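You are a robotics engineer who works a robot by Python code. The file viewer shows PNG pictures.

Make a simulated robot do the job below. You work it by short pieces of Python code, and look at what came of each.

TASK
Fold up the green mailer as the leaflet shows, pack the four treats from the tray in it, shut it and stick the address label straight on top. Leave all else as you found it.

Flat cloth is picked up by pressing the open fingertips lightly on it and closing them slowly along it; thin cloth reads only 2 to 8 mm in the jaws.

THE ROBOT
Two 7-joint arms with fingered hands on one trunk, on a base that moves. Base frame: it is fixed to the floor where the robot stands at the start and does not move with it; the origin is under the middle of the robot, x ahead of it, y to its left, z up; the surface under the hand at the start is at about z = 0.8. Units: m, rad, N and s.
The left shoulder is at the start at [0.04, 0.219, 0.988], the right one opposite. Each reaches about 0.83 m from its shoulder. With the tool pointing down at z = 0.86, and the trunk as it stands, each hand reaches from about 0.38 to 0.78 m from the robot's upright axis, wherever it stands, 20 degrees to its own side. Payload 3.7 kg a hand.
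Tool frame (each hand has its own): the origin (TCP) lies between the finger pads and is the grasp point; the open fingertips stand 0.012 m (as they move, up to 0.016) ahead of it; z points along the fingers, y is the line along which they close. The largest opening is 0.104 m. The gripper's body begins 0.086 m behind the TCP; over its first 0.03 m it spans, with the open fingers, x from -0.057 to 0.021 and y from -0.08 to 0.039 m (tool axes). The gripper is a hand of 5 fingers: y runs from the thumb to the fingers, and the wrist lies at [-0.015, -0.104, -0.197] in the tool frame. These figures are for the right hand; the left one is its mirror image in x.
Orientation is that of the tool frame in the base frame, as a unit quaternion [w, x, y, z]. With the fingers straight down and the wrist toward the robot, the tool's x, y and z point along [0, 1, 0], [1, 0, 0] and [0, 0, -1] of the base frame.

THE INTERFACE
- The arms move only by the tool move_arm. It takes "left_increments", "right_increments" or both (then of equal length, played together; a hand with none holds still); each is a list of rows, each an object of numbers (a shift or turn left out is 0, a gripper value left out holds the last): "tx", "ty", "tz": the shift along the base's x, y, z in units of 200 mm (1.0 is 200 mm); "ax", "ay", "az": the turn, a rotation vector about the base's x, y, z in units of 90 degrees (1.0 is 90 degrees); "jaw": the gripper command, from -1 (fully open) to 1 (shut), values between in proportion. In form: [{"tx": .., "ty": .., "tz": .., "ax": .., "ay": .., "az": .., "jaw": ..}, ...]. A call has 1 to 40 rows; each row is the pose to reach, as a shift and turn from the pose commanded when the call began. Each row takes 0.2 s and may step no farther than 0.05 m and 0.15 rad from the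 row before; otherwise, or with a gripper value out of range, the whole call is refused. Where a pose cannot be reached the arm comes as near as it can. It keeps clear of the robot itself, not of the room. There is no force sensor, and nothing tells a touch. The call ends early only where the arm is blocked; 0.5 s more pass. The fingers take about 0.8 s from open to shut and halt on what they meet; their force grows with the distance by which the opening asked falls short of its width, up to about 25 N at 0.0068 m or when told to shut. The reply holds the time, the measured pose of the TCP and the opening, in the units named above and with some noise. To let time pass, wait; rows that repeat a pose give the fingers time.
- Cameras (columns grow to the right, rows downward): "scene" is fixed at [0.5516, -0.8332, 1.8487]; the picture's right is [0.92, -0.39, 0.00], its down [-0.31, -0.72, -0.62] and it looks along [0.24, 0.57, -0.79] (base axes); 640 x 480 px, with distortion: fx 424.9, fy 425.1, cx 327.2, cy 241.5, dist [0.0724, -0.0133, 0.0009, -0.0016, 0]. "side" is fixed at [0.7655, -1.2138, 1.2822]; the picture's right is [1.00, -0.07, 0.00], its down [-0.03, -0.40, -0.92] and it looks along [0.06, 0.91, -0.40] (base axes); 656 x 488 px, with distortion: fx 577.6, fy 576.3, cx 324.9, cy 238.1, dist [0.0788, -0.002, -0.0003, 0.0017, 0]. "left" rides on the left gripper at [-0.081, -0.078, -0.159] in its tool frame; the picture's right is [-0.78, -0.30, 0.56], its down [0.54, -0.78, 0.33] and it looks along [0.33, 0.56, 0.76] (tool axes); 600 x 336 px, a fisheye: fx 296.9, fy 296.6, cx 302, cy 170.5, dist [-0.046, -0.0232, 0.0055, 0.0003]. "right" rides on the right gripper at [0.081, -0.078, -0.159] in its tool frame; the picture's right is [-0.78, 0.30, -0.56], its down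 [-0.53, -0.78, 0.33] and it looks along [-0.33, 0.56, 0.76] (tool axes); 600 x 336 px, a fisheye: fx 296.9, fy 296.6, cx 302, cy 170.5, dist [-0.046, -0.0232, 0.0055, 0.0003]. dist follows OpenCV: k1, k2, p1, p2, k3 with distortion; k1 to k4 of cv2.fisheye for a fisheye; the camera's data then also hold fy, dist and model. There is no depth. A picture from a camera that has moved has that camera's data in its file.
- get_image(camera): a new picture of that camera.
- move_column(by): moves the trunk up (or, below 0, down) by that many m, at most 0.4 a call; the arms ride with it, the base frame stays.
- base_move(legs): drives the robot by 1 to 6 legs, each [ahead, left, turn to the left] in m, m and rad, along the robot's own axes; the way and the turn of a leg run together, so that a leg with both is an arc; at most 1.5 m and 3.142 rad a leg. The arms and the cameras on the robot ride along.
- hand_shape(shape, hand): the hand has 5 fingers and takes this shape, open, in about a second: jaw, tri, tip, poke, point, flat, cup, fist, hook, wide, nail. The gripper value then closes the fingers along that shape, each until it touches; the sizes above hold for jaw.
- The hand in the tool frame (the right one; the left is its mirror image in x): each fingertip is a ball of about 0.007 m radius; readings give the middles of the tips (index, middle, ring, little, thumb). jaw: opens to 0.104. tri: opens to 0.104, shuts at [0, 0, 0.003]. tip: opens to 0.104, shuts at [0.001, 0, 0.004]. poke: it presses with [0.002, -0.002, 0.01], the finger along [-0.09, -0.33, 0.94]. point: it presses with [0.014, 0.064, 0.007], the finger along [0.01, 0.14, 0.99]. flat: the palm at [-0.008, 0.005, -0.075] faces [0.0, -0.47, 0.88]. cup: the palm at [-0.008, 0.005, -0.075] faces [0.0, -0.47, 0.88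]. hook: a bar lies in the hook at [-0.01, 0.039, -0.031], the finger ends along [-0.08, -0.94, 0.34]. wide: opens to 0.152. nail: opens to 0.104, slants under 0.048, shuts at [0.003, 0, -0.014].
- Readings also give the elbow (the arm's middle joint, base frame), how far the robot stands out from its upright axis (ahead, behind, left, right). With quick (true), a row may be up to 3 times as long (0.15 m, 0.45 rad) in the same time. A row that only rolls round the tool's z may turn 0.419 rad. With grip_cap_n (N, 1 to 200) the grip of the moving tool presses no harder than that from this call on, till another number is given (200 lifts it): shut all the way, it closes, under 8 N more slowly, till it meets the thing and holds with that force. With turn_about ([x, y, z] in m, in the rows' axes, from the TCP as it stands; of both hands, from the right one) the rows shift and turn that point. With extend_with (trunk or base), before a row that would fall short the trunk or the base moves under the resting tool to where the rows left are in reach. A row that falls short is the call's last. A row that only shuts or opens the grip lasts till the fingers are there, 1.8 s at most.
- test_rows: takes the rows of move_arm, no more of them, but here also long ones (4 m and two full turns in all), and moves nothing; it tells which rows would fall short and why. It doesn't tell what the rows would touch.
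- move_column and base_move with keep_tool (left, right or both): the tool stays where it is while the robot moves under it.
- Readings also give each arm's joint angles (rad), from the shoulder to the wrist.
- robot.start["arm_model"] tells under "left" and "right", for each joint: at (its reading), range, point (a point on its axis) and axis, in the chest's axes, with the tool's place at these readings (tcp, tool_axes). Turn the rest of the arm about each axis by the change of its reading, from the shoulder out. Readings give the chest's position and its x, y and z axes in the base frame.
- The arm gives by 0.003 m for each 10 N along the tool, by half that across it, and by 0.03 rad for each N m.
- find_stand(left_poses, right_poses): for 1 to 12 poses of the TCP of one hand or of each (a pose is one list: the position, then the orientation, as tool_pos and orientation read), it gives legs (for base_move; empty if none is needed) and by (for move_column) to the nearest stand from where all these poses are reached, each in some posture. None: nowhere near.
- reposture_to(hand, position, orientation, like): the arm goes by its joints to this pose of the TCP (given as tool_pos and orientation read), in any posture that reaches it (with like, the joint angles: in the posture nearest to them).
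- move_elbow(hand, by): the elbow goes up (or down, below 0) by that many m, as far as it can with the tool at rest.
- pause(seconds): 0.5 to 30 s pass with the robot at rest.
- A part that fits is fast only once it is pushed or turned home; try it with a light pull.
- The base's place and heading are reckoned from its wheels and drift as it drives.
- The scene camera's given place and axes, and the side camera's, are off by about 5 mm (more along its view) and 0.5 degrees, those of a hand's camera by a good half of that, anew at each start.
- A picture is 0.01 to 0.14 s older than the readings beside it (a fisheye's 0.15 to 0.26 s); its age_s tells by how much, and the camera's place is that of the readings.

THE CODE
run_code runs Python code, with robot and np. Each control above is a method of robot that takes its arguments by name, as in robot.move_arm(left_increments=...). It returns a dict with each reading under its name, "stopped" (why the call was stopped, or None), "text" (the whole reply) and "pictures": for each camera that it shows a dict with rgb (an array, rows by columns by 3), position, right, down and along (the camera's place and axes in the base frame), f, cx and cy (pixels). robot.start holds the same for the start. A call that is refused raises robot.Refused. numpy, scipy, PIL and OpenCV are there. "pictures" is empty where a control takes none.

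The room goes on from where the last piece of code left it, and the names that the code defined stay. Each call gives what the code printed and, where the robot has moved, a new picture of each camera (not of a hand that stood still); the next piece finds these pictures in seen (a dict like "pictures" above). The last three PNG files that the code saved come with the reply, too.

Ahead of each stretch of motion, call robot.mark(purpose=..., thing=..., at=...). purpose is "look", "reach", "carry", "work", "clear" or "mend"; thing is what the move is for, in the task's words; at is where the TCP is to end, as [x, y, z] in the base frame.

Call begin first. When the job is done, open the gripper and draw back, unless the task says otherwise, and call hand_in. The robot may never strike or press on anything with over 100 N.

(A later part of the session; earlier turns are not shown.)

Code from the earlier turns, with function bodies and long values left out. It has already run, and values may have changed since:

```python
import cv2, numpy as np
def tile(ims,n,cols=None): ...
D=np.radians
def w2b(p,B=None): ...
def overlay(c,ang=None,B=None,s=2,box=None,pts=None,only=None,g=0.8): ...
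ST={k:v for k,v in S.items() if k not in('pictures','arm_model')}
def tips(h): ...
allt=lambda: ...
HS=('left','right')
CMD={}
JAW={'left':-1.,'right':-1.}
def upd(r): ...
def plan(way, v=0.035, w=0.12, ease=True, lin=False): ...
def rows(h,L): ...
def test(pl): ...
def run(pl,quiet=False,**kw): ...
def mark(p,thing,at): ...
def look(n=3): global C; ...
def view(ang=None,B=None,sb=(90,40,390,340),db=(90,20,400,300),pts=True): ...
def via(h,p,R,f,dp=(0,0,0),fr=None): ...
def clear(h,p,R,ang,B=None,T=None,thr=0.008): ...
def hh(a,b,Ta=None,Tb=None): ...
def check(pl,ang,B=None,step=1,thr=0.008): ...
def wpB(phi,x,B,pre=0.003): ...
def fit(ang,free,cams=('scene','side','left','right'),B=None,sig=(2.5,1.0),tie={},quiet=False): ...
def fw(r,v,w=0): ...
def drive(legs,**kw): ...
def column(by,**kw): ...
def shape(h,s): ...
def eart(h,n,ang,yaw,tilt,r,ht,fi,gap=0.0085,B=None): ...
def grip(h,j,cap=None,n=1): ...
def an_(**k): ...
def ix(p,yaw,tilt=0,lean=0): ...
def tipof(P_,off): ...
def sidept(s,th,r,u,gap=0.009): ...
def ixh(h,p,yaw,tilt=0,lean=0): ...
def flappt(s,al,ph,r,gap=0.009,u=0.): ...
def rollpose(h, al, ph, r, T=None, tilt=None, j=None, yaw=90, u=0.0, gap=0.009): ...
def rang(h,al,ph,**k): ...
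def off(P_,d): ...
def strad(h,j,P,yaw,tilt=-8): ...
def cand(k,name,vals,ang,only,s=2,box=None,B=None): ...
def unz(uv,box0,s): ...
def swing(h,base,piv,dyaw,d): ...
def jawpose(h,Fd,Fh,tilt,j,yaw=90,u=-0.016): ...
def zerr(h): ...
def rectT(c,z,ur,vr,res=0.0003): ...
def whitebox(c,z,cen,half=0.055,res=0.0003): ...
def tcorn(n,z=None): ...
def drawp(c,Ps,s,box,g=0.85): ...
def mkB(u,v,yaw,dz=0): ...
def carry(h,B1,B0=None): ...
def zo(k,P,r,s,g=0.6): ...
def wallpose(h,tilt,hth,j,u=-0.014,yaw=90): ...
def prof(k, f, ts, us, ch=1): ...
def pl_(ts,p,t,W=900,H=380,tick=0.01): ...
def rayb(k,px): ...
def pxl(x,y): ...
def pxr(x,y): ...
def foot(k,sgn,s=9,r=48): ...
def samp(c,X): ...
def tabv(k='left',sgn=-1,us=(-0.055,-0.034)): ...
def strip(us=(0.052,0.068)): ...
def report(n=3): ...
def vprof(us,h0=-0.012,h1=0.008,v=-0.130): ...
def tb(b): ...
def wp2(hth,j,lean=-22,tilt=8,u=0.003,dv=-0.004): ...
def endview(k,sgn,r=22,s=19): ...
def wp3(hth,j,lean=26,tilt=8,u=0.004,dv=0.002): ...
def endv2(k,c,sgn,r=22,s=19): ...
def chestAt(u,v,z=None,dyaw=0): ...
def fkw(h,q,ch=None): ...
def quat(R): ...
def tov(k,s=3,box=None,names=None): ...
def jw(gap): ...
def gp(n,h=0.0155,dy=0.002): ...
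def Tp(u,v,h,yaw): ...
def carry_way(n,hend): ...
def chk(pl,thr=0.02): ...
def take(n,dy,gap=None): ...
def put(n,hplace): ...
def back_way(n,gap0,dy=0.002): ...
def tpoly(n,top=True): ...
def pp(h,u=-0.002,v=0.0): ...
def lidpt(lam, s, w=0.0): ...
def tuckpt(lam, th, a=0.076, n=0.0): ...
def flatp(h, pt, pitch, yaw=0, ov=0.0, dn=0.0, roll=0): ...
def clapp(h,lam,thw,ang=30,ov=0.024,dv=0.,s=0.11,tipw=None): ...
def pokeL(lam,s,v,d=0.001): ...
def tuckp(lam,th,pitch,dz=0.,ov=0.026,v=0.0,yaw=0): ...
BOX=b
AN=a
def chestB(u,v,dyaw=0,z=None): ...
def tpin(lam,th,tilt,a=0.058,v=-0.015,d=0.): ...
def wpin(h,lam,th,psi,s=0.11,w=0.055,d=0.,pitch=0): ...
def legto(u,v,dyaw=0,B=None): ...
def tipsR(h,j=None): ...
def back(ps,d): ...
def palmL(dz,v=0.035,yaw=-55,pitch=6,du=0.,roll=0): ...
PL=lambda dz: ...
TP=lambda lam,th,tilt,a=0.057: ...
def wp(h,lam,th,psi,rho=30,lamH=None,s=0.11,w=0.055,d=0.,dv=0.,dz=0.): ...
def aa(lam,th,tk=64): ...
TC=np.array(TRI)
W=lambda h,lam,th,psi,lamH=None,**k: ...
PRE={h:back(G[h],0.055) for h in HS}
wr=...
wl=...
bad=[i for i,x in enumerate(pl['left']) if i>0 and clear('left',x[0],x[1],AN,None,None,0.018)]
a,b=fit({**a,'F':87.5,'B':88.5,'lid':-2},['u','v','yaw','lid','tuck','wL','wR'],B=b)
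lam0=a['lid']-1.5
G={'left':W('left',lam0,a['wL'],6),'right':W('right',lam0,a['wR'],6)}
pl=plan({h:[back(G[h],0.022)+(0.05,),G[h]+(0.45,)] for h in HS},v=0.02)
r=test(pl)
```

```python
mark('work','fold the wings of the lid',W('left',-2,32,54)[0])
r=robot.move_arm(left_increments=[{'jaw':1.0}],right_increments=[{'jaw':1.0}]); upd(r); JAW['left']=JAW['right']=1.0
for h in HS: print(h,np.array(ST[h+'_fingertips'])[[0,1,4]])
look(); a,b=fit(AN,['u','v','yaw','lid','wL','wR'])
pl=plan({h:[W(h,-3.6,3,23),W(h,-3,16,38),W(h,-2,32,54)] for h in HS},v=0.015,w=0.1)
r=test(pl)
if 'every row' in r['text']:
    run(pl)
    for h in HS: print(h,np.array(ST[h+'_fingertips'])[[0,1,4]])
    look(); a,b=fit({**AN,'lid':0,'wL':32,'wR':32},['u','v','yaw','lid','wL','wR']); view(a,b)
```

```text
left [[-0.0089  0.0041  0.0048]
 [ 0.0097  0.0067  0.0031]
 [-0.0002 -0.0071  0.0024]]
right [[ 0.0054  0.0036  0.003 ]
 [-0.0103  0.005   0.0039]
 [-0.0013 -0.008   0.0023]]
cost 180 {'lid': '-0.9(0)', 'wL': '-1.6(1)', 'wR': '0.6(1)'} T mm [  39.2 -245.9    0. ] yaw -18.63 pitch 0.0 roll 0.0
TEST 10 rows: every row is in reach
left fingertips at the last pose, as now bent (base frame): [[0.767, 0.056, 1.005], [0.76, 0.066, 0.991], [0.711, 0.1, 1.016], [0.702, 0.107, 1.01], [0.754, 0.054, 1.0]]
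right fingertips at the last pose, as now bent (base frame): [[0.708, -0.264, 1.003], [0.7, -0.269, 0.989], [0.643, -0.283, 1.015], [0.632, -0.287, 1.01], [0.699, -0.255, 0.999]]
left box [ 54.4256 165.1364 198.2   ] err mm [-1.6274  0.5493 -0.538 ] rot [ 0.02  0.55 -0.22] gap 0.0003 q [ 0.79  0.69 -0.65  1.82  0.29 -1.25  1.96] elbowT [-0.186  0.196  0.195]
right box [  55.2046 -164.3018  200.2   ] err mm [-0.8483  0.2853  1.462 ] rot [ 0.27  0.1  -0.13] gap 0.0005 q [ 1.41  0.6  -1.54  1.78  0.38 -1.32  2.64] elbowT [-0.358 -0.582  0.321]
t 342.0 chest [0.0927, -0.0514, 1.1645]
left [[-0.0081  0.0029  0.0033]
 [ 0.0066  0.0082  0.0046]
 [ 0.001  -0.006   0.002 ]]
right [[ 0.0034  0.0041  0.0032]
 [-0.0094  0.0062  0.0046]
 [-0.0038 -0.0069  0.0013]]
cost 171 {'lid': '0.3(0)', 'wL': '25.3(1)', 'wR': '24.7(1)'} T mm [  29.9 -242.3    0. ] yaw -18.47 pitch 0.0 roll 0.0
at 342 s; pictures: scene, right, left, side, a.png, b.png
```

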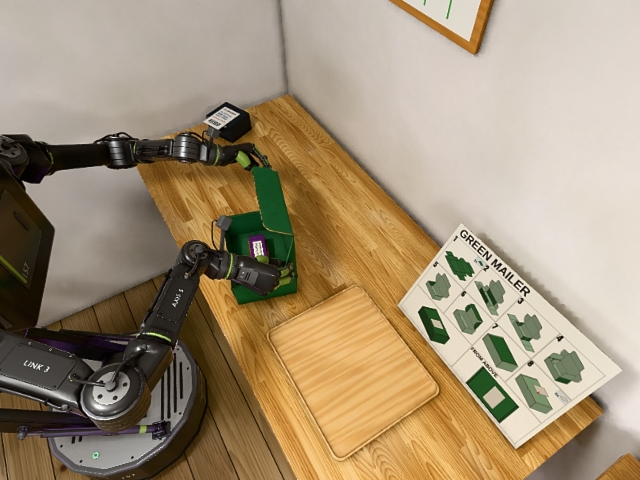

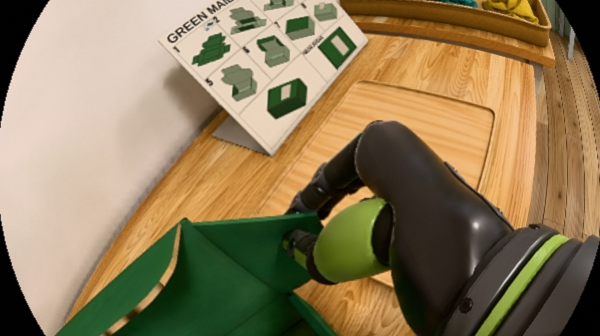

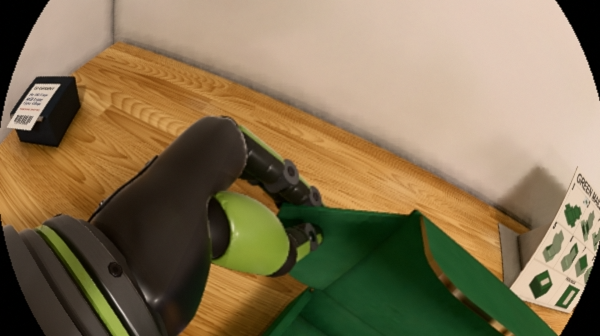

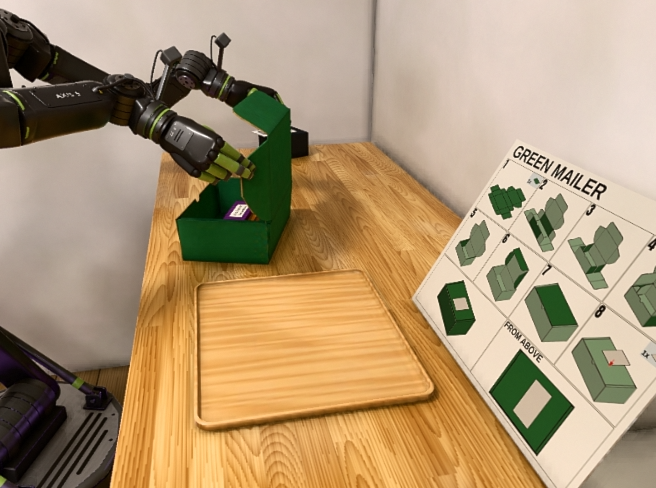

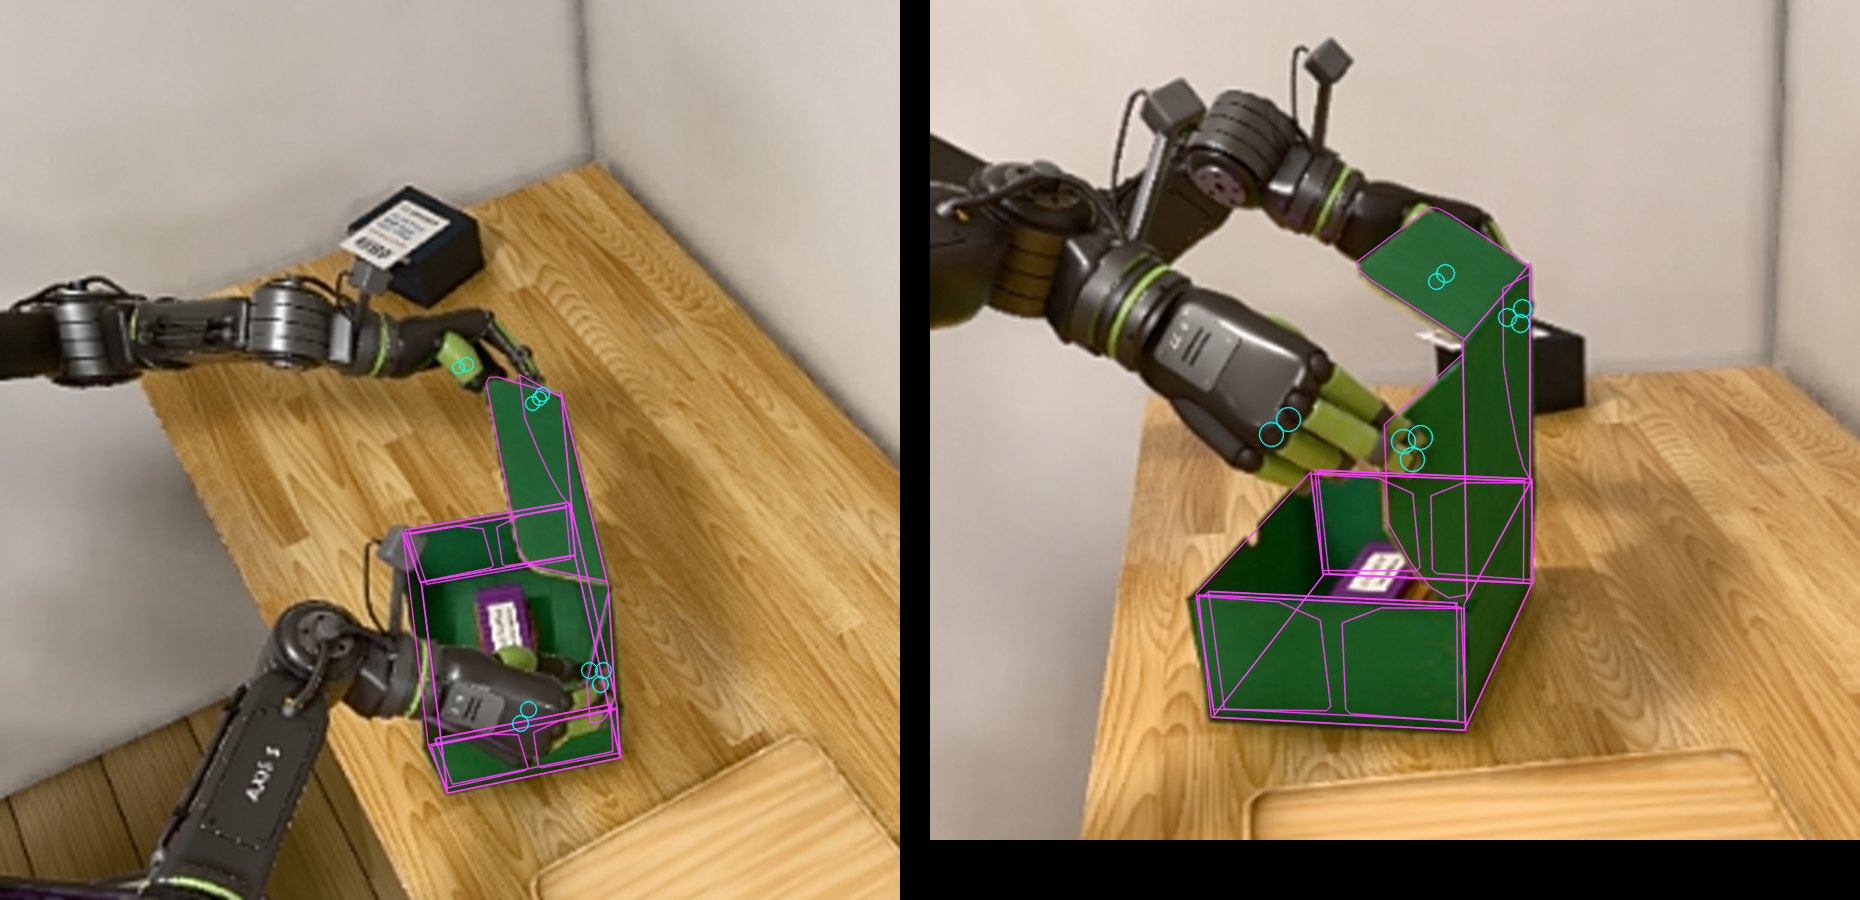

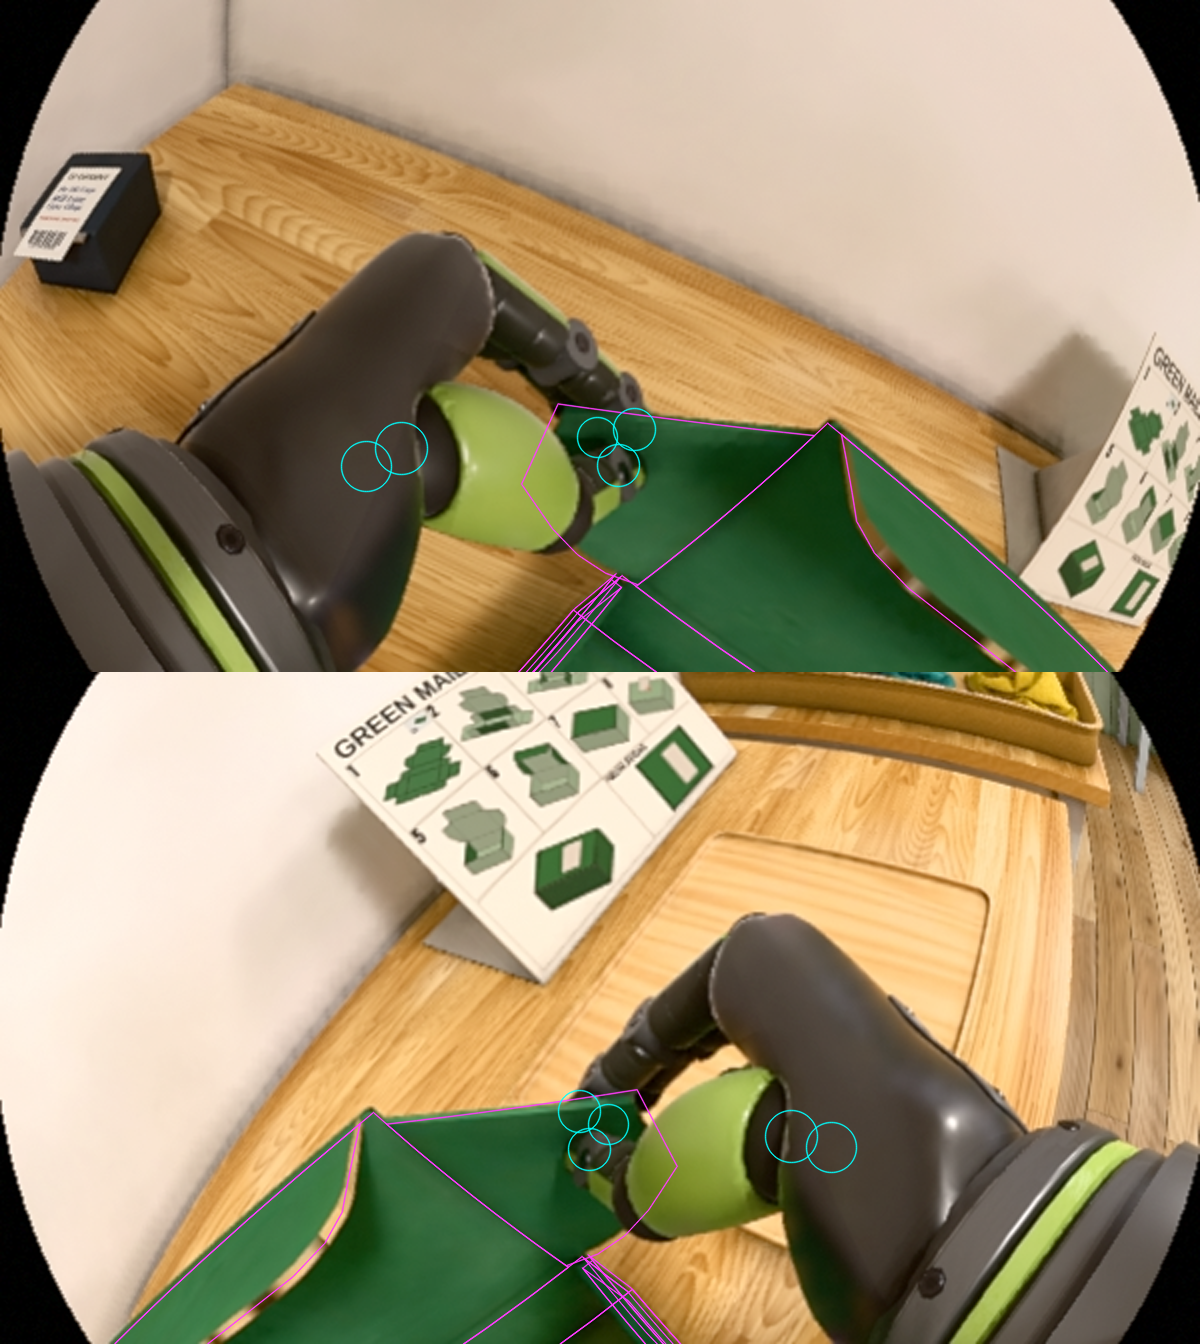

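```python
BOX.update(b); AN.update(a)
def inwing(h,a=None,B=None):
    a=a or AN; P_=w2b(tips(h)[[0,1,4]].T@np.array([.25,.25,.5]),B); lam=a['lid']+a['B']-90; th=D(a['wL' if h=='left' else 'wR'])
    d=np.array([P_[0],P_[2]])-lidpt(lam,0); l=D(lam); s=d@[-np.sin(l),np.cos(l)]; x=d@[-np.cos(l),-np.sin(l)]; y=abs(P_[1])-0.1165
    return 's %.1f w %.1f n %.1f  (angle by pinch %.1f)'%(s*1e3,(x*np.sin(th)+y*np.cos(th))*1e3,(-x*np.cos(th)+y*np.sin(th))*1e3,np.degrees(np.arctan2(x,y)))
for h in HS: print(h,inwing(h))
pl=plan({h:[W(h,-1,42,68,w=0.053),W(h,0,60,71,w=0.053),W(h,2,78,72,w=0.053)] for h in HS},v=0.012,w=0.1)
r=test(pl)
if 'every row' in r['text']:
    mark('work','fold the wings of the lid',pl['left'][-1][0])
    run(pl)
    for h in HS: print(h,np.array(ST[h+'_fingertips'])[[0,1,4]])
    look(); a,b=fit({**AN,'lid':3,'wL':76,'wR':76},['u','v','yaw','lid','wL','wR','tuck']); view(a,b)
    for h in HS: print(h,inwing(h,a,b))
```

```text
left s 111.9 w 49.3 n 2.0  (angle by pinch 23.0)
right s 111.5 w 53.0 n 1.2  (angle by pinch 23.5)
TEST 7 rows: every row is in reach
left fingertips at the last pose, as now bent (base frame): [[0.72, 0.032, 1.003], [0.716, 0.04, 0.99], [0.649, 0.062, 1.013], [0.639, 0.066, 1.006], [0.709, 0.027, 0.996]]
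right fingertips at the last pose, as now bent (base frame): [[0.672, -0.222, 0.999], [0.667, -0.225, 0.987], [0.6, -0.222, 1.012], [0.589, -0.224, 1.005], [0.666, -0.212, 0.994]]
left box [ 24.084  129.9665 196.5   ] err mm [-1.0001  1.6877  0.7394] rot [-0.43  0.36  0.13] gap 0.0003 q [ 0.75  0.5  -0.77  1.96 -0.14 -1.67  2.26] elbowT [-0.187  0.144  0.165]
right box [  24.7398 -128.0171  196.8   ] err mm [-0.3443  0.2616  1.0394] rot [ 0.06 -0.19 -0.52] gap 0.0 q [ 1.29  0.33 -1.47  1.78  0.18 -1.85  2.83] elbowT [-0.311 -0.514  0.279]
t 343.8 chest [0.0927, -0.0513, 1.1634]
left [[-0.0075  0.0047  0.0045]
 [ 0.0085  0.0054  0.0034]
 [-0.0009 -0.0074  0.0031]]
right [[ 0.0044  0.0048  0.0029]
 [-0.0102  0.0032  0.0031]
 [-0.0009 -0.0089  0.0017]]
cost 167 {'lid': '1.7(0)', 'wL': '71.0(1)', 'wR': '88.0(0)', 'tuck': '60.6(0)'} T mm [  18.6 -244.     0. ] yaw -17.36 pitch 0.0 roll 0.0
left s 110.9 w 46.3 n 1.0  (angle by pinch 69.9)
right s 110.1 w 50.2 n 2.5  (angle by pinch 85.1)
at 344 s; pictures: scene, right, left, side, a.png, b.png
```

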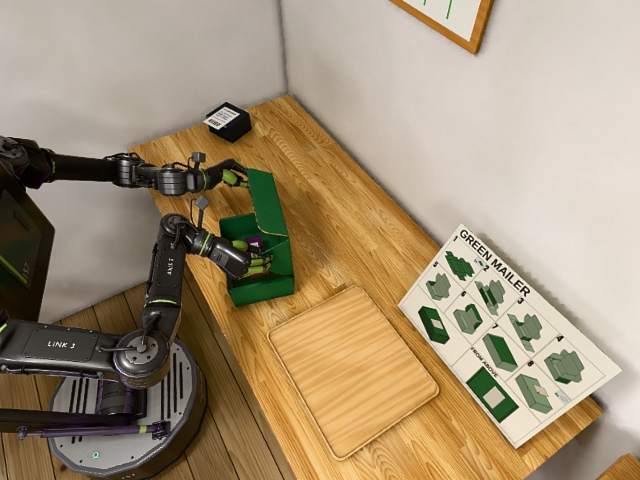

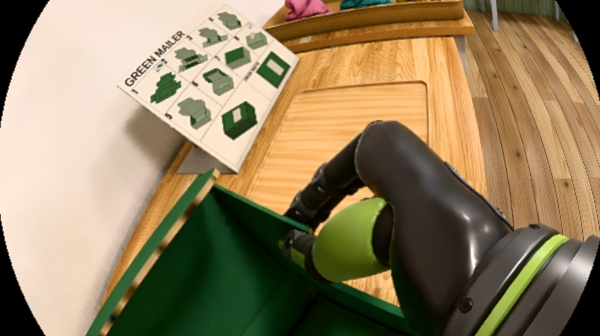

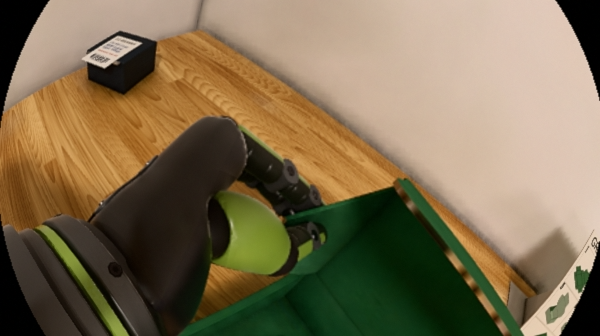

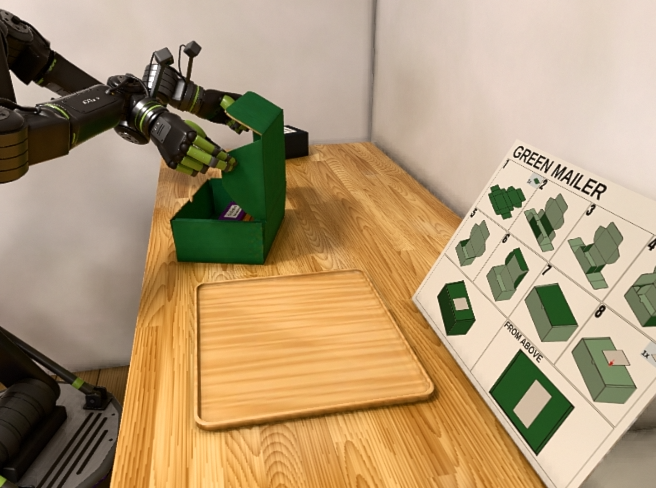

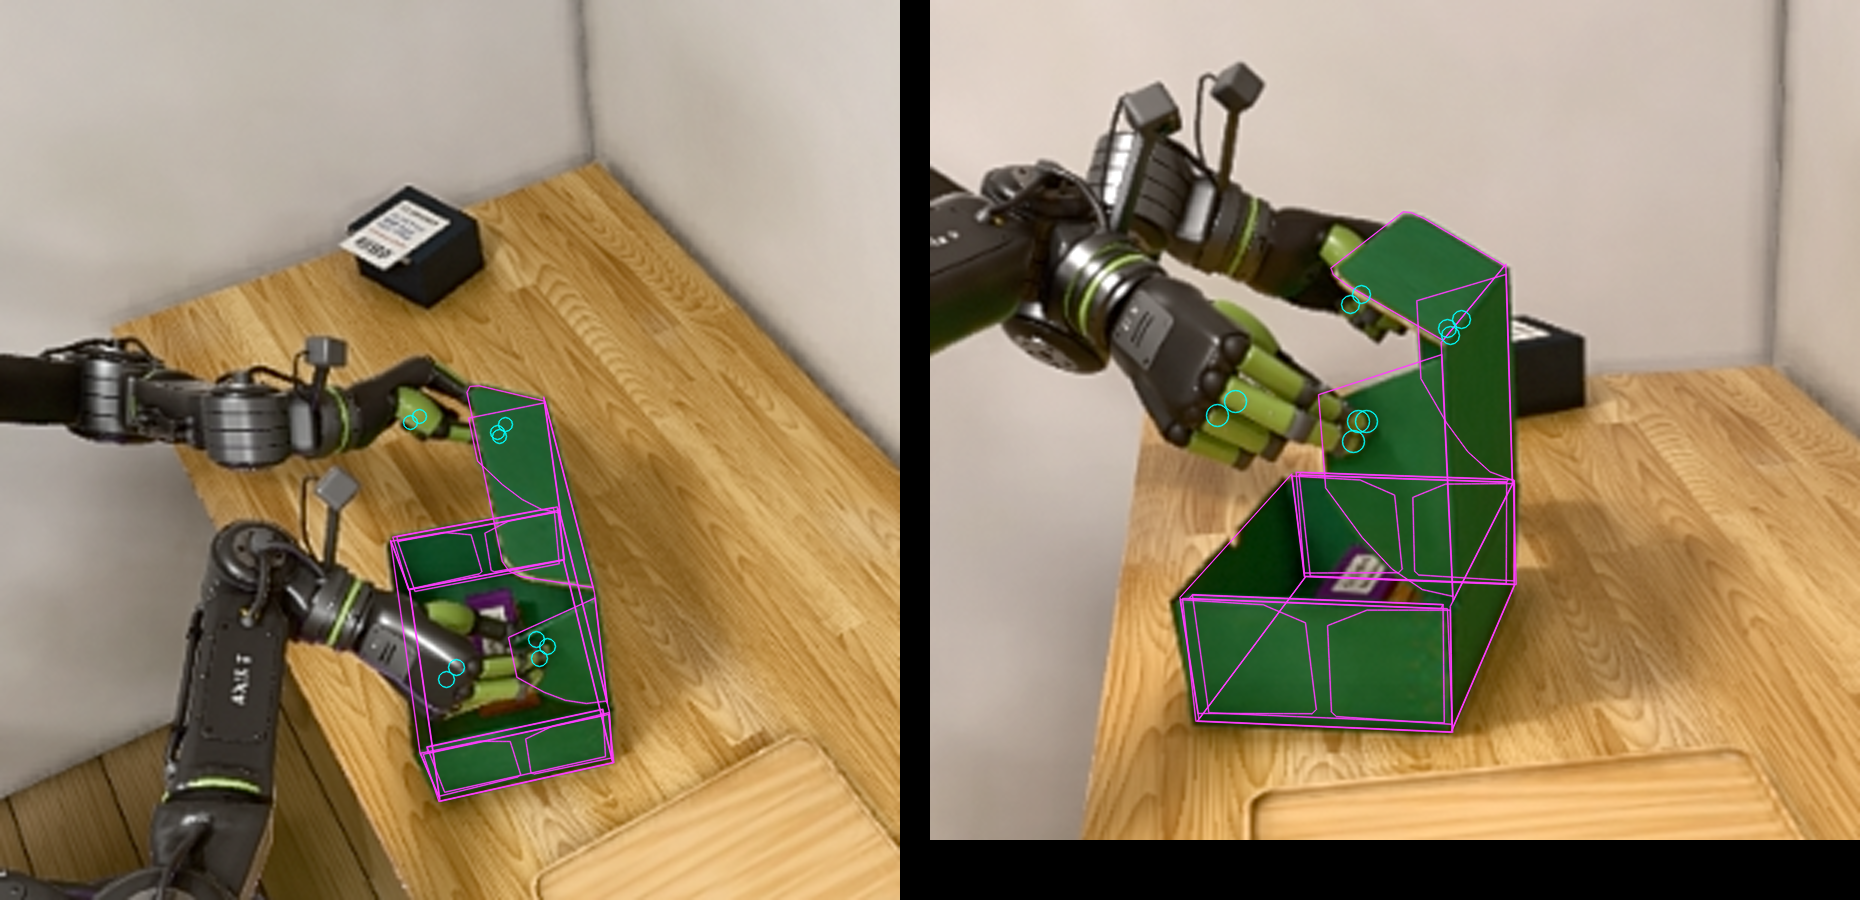

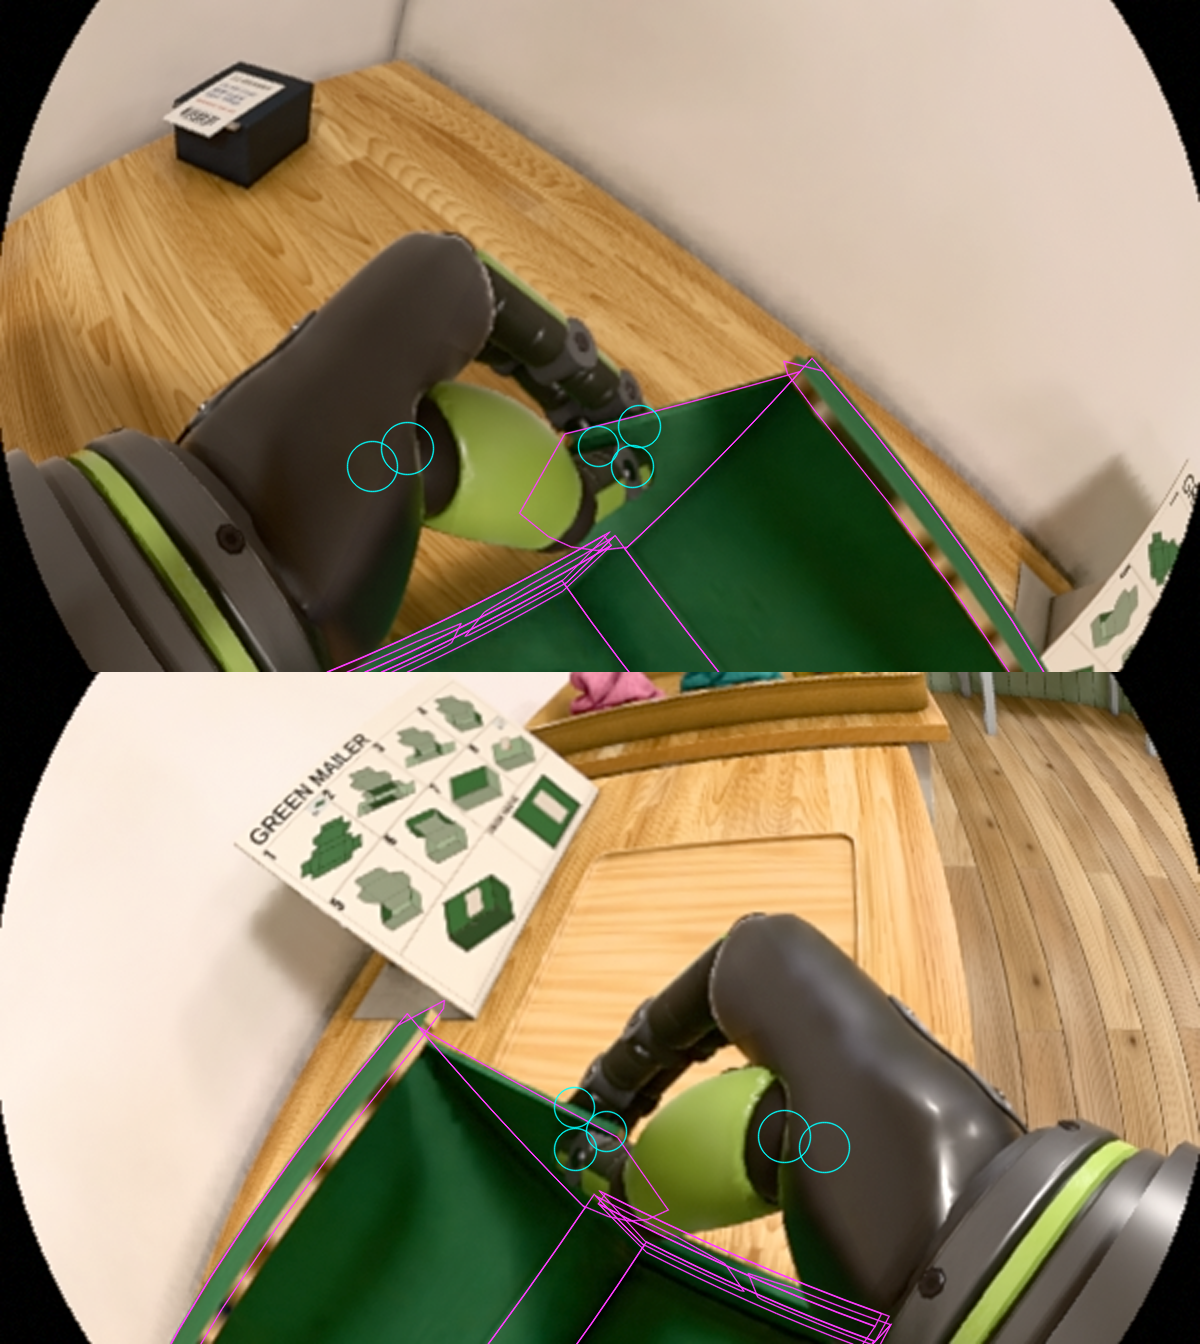

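```python
BOX.update(b); AN.update(a)
WW={'left':0.0465,'right':0.050}; SS=0.111
tg={'left':W('left',3,96,73,w=WW['left']),'right':W('right',3,92,69,w=WW['right'])}
print(hh(tg['left'],tg['right'],TC,TC),[w2b(tg[h][0])-w2b(CMD[h][0]) for h in HS])
pl=plan({h:[tg[h]] for h in HS},v=0.008,w=0.1)
r=test(pl)
if 'every row' in r['text']:
    mark('work','fold the wings of the lid',pl['left'][-1][0])
    run(pl)
    look(); a,b=fit({**AN,'lid':4,'wL':92,'wR':95},['u','v','yaw','lid','wL','wR','tuck']); view(a,b)
    for h in HS: print(h,inwing(h,a,b))
```

```text
wrist/wrist 38 [array([-0.009 , -0.0205, -0.0017]), array([-0.0077,  0.008 , -0.0019])]
TEST 4 rows: every row is in reach
left fingertips at the last pose, as now bent (base frame): [[0.709, 0.015, 1.0], [0.699, 0.02, 0.987], [0.635, 0.041, 1.01], [0.625, 0.045, 1.003], [0.699, 0.006, 0.995]]
right fingertips at the last pose, as now bent (base frame): [[0.667, -0.212, 0.998], [0.66, -0.213, 0.987], [0.593, -0.218, 1.009], [0.583, -0.22, 1.001], [0.661, -0.2, 0.994]]
left box [ 27.1255 117.2239 196.1   ] err mm [-1.6452  4.866   2.077 ] rot [ 0.27 -0.02  1.01] gap 0.0003 q [ 0.76  0.44 -0.82  1.96 -0.24 -1.75  2.3 ] elbowT [-0.19   0.124  0.158]
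right box [  23.3577 -118.6658  196.4   ] err mm [-1.7497 -3.0301  2.569 ] rot [ 0.14 -0.25 -1.38] gap 0.0 q [ 1.2   0.35 -1.39  1.83  0.08 -1.83  2.74] elbowT [-0.322 -0.519  0.254]
t 345.2 chest [0.0924, -0.0512, 1.1631]
cost 177 {'lid': '2.6(0)', 'wL': '93.9(1)', 'wR': '94.0(0)', 'tuck': '59.4(0)'} T mm [  14.  -244.1    0. ] yaw -17.45 pitch 0.0 roll 0.0
left s 111.4 w 47.3 n 3.7  (angle by pinch 89.4)
right s 110.3 w 52.4 n 1.2  (angle by pinch 92.6)
at 345 s; pictures: scene, right, left, side, a.png, b.png
```

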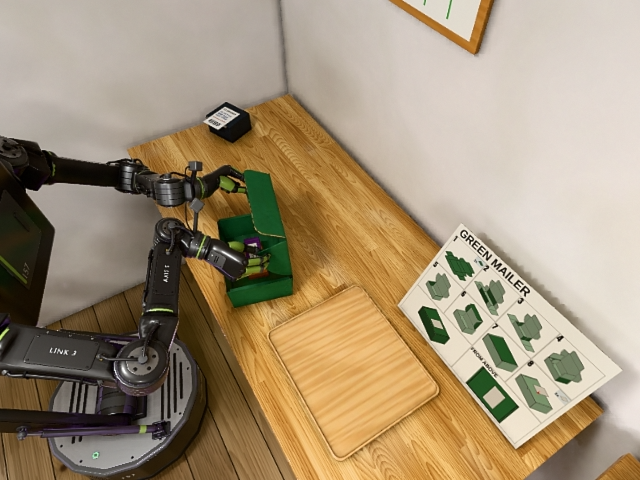

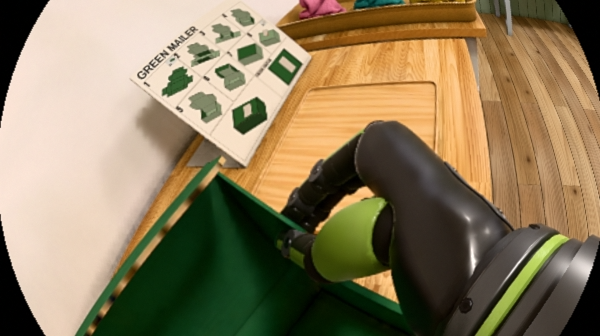

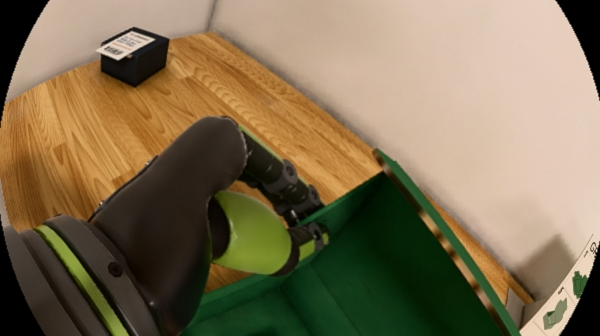

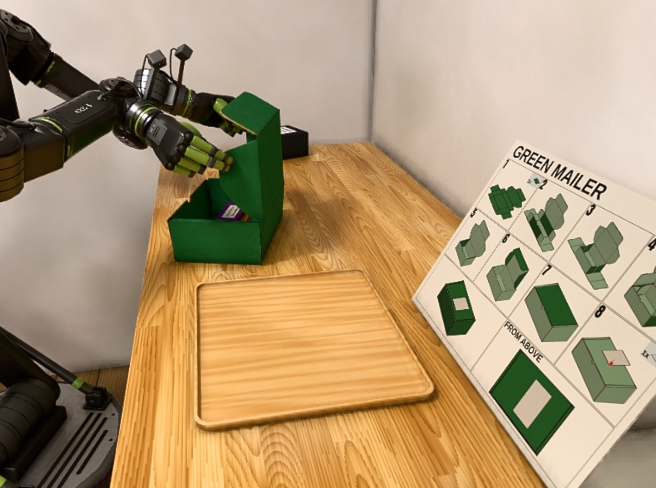

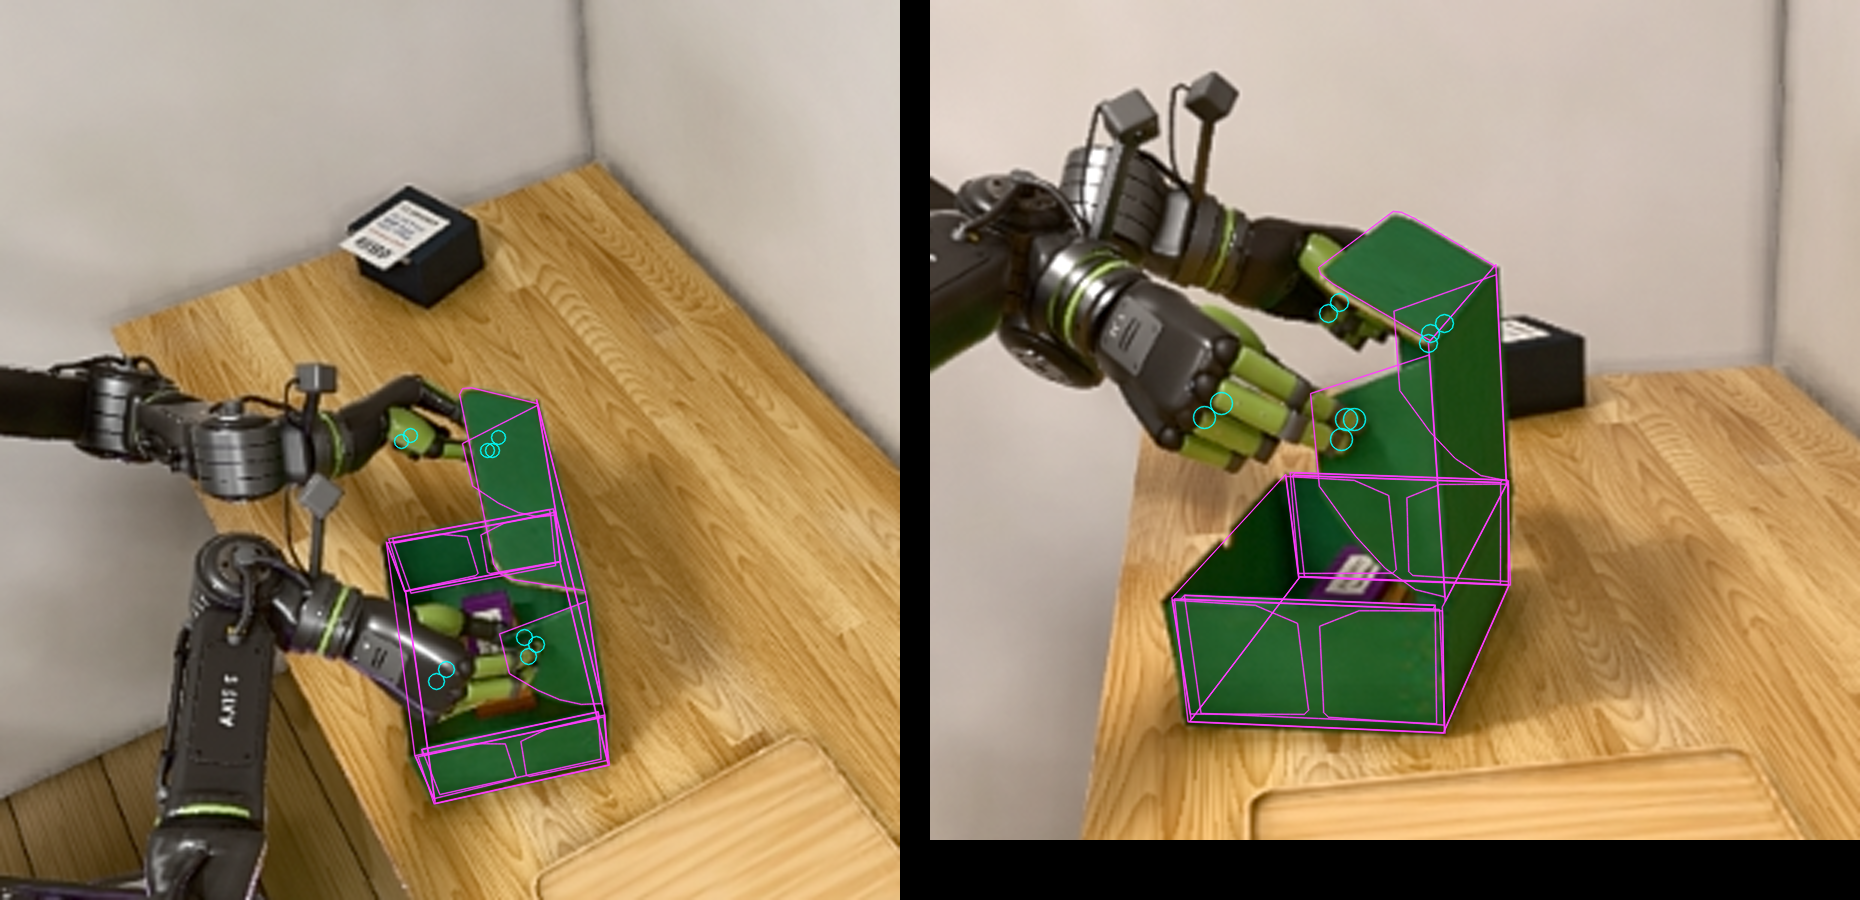

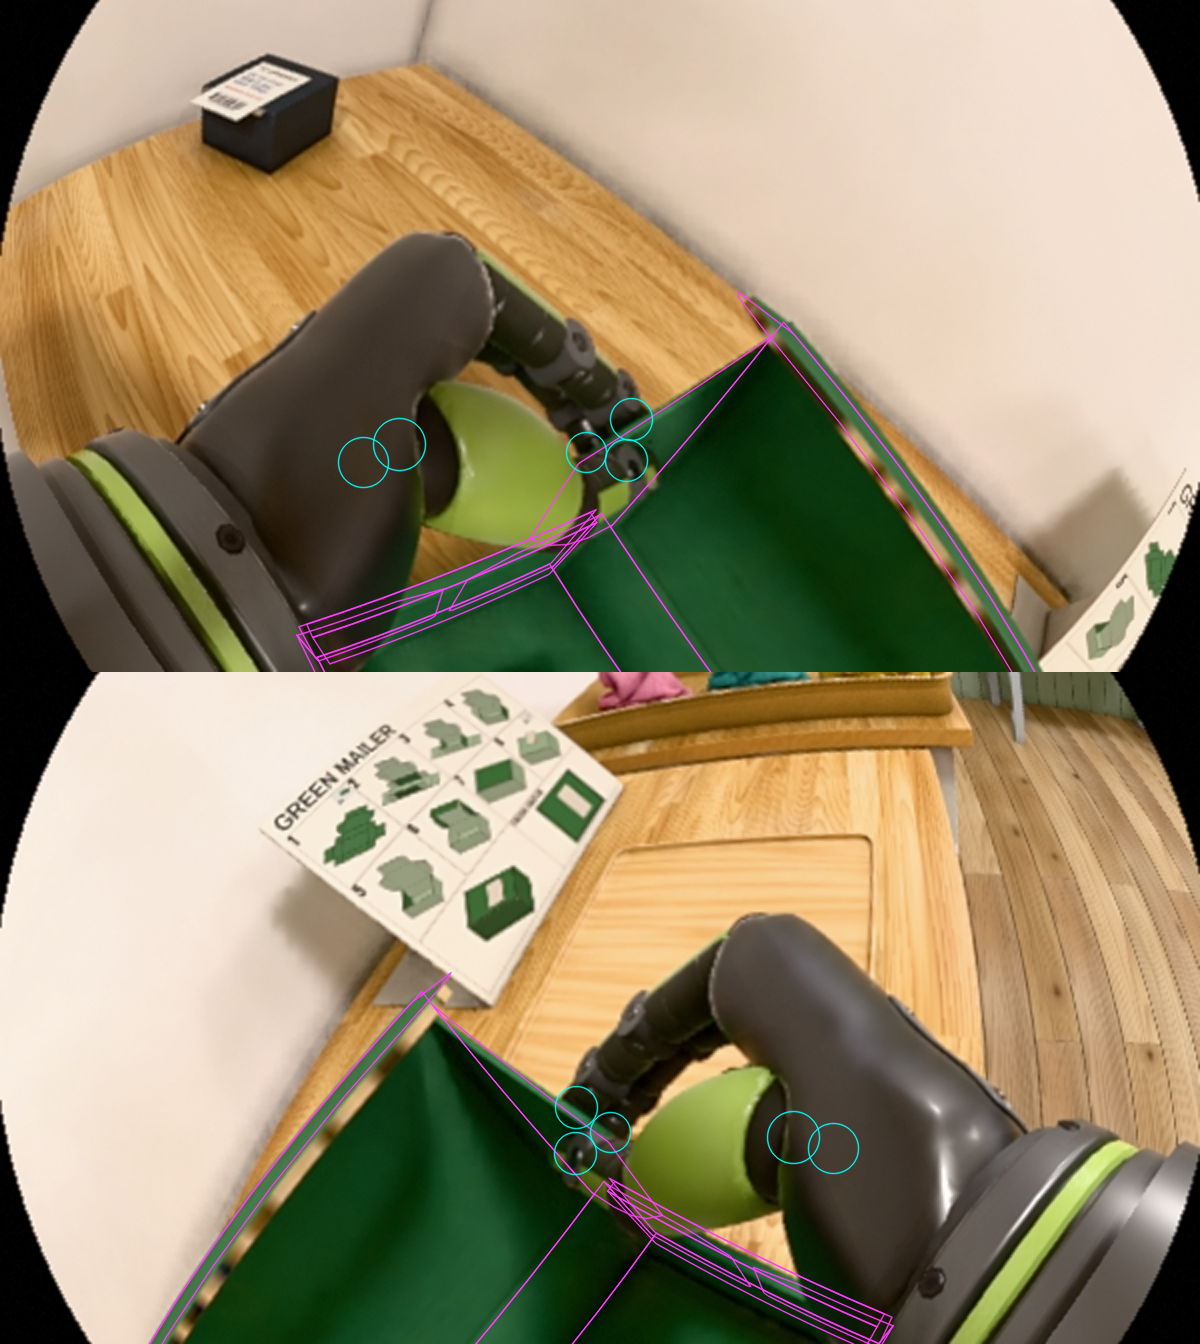

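```python
BOX.update(b); AN.update(a)
WW={'left':0.047,'right':0.052}; TH={'left':96,'right':93}; PS={'left':74,'right':70}
WD=lambda h,lam,lamH,dth=0,dps=0:W(h,lam,TH[h]+dth,PS[h]+dps,lamH,w=WW[h],dz=-0.001)
for lam,lamH in((2,3),(12,11),(24,19),(36,25),(45,29)):
    print(lam,[[x for x in clear(h,*WD(h,lam,lamH),aa(lam,94,60),None,TC,0.014) if not x.startswith('w')] for h in HS],hh(WD('left',lam,lamH),WD('right',lam,lamH),TC,TC),[(w2b(WD(h,lam,lamH)[0])*1000).round(1) for h in HS])
print([(w2b(CMD[h][0])*1000).round(1) for h in HS])
L={h:[WD(h,*x)+(1,) for x in((12,11),(24,19),(36,25),(45,29))] for h in HS}
r=robot.test_rows(**{h+'_increments':rows(h,L[h]) for h in HS}); print(r['text'][:500])
pl=plan({h:[WD(h,12,11),WD(h,25,19)] for h in HS},v=0.012,w=0.1)
r=test(pl)
if 'every row' in r['text']:
    mark('work','shut the lid, wings inside the side walls',pl['left'][-1][0])
    run(pl)
    look(); a,b=fit({**AN,'lid':26},['u','v','yaw','lid','wL','wR','tuck']); view(a,b)
    for h in HS: print(h,inwing(h,a,b))
```

```text
2 [[], []] wrist/wrist 30 [array([ 30.2, 112.3, 193.9]), array([  25. , -114.6,  193.7])]
12 [[], []] wrist/wrist 30 [array([ 11.8, 112.3, 183.1]), array([   6.7, -114.6,  182. ])]
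24 [[], []] wrist/wrist 30 [array([ -7.4, 112.3, 166.2]), array([ -12.1, -114.6,  164.2])]
36 [[], []] wrist/wrist 30 [array([-22.7, 112.3, 145.9]), array([ -26.9, -114.6,  142.9])]
45 [['F-f3 8', 'eFL-f3 9', 'oL-f3 7', 'sL-f3 8', 'iL-f3 11'], ['F-f3 9', 'eFR-f3 10', 'oR-f3 8', 'sR-f3 11']] wrist/wrist 30 [array([-31.2, 112.3, 128.8]), array([ -34.9, -114.6,  125.2])]
[array([ 33. , 113.8, 194. ]), array([  29.7, -114.2,  193.8])]
every row is in reach
left fingertips at the last pose, as now bent (base frame): [[0.643, 0.025, 0.939], [0.638, 0.026, 0.92], [0.572, 0.048, 0.914], [0.566, 0.051, 0.903], [0.636, 0.015, 0.931]]
right fingertips at the last pose, as now bent (base frame): [[0.602, -0.203, 0.932], [0.6, -0.204, 0.918], [0.53, -0.207, 0.91], [0.524, -0.21, 0.899], [0.599, -0.19, 0.925]]
TEST 6 rows: every row is in reach
left fingertips at the last pose, as now bent (base frame): [[0.666, 0.021, 0.973], [0.658, 0.023, 0.956], [0.592, 0.045, 0.962], [0.584, 0.048, 0.952], [0.658, 0.011, 0.967]]
right fingertips at the last pose, as now bent (base frame): [[0.624, -0.207, 0.969], [0.62, -0.207, 0.955], [0.549, -0.21, 0.959], [0.541, -0.213, 0.949], [0.62, -0.194, 0.963]]
left box [-11.3848 116.0253 165.1   ] err mm [-2.5161  3.7608  0.3962] rot [-0.12 -0.23  0.73] gap 0.0003 q [ 0.55  0.52 -0.97  2.05 -0.63 -1.62  2.6 ] elbowT [-0.236  0.158  0.129]
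right box [ -15.6987 -117.9896  166.6   ] err mm [-2.1798 -3.3706  4.0707] rot [ 0.39 -0.44 -1.41] gap 0.0 q [ 0.92  0.35 -1.43  1.91 -0.46 -1.85  2.83] elbowT [-0.358 -0.505  0.181]
t 346.9 chest [0.0913, -0.0498, 1.1632]
cost 140 {'lid': '24.6(0)', 'wL': '95.3(1)', 'wR': '94.3(0)', 'tuck': '58.5(0)'} T mm [  10.5 -243.8    0. ] yaw -17.36 pitch 0.0 roll 0.0
left s 109.7 w 48.4 n 3.0  (angle by pinch 91.8)
right s 111.4 w 54.4 n 2.8  (angle by pinch 91.3)
at 347 s; pictures: scene, right, left, side, a.png, b.png
```

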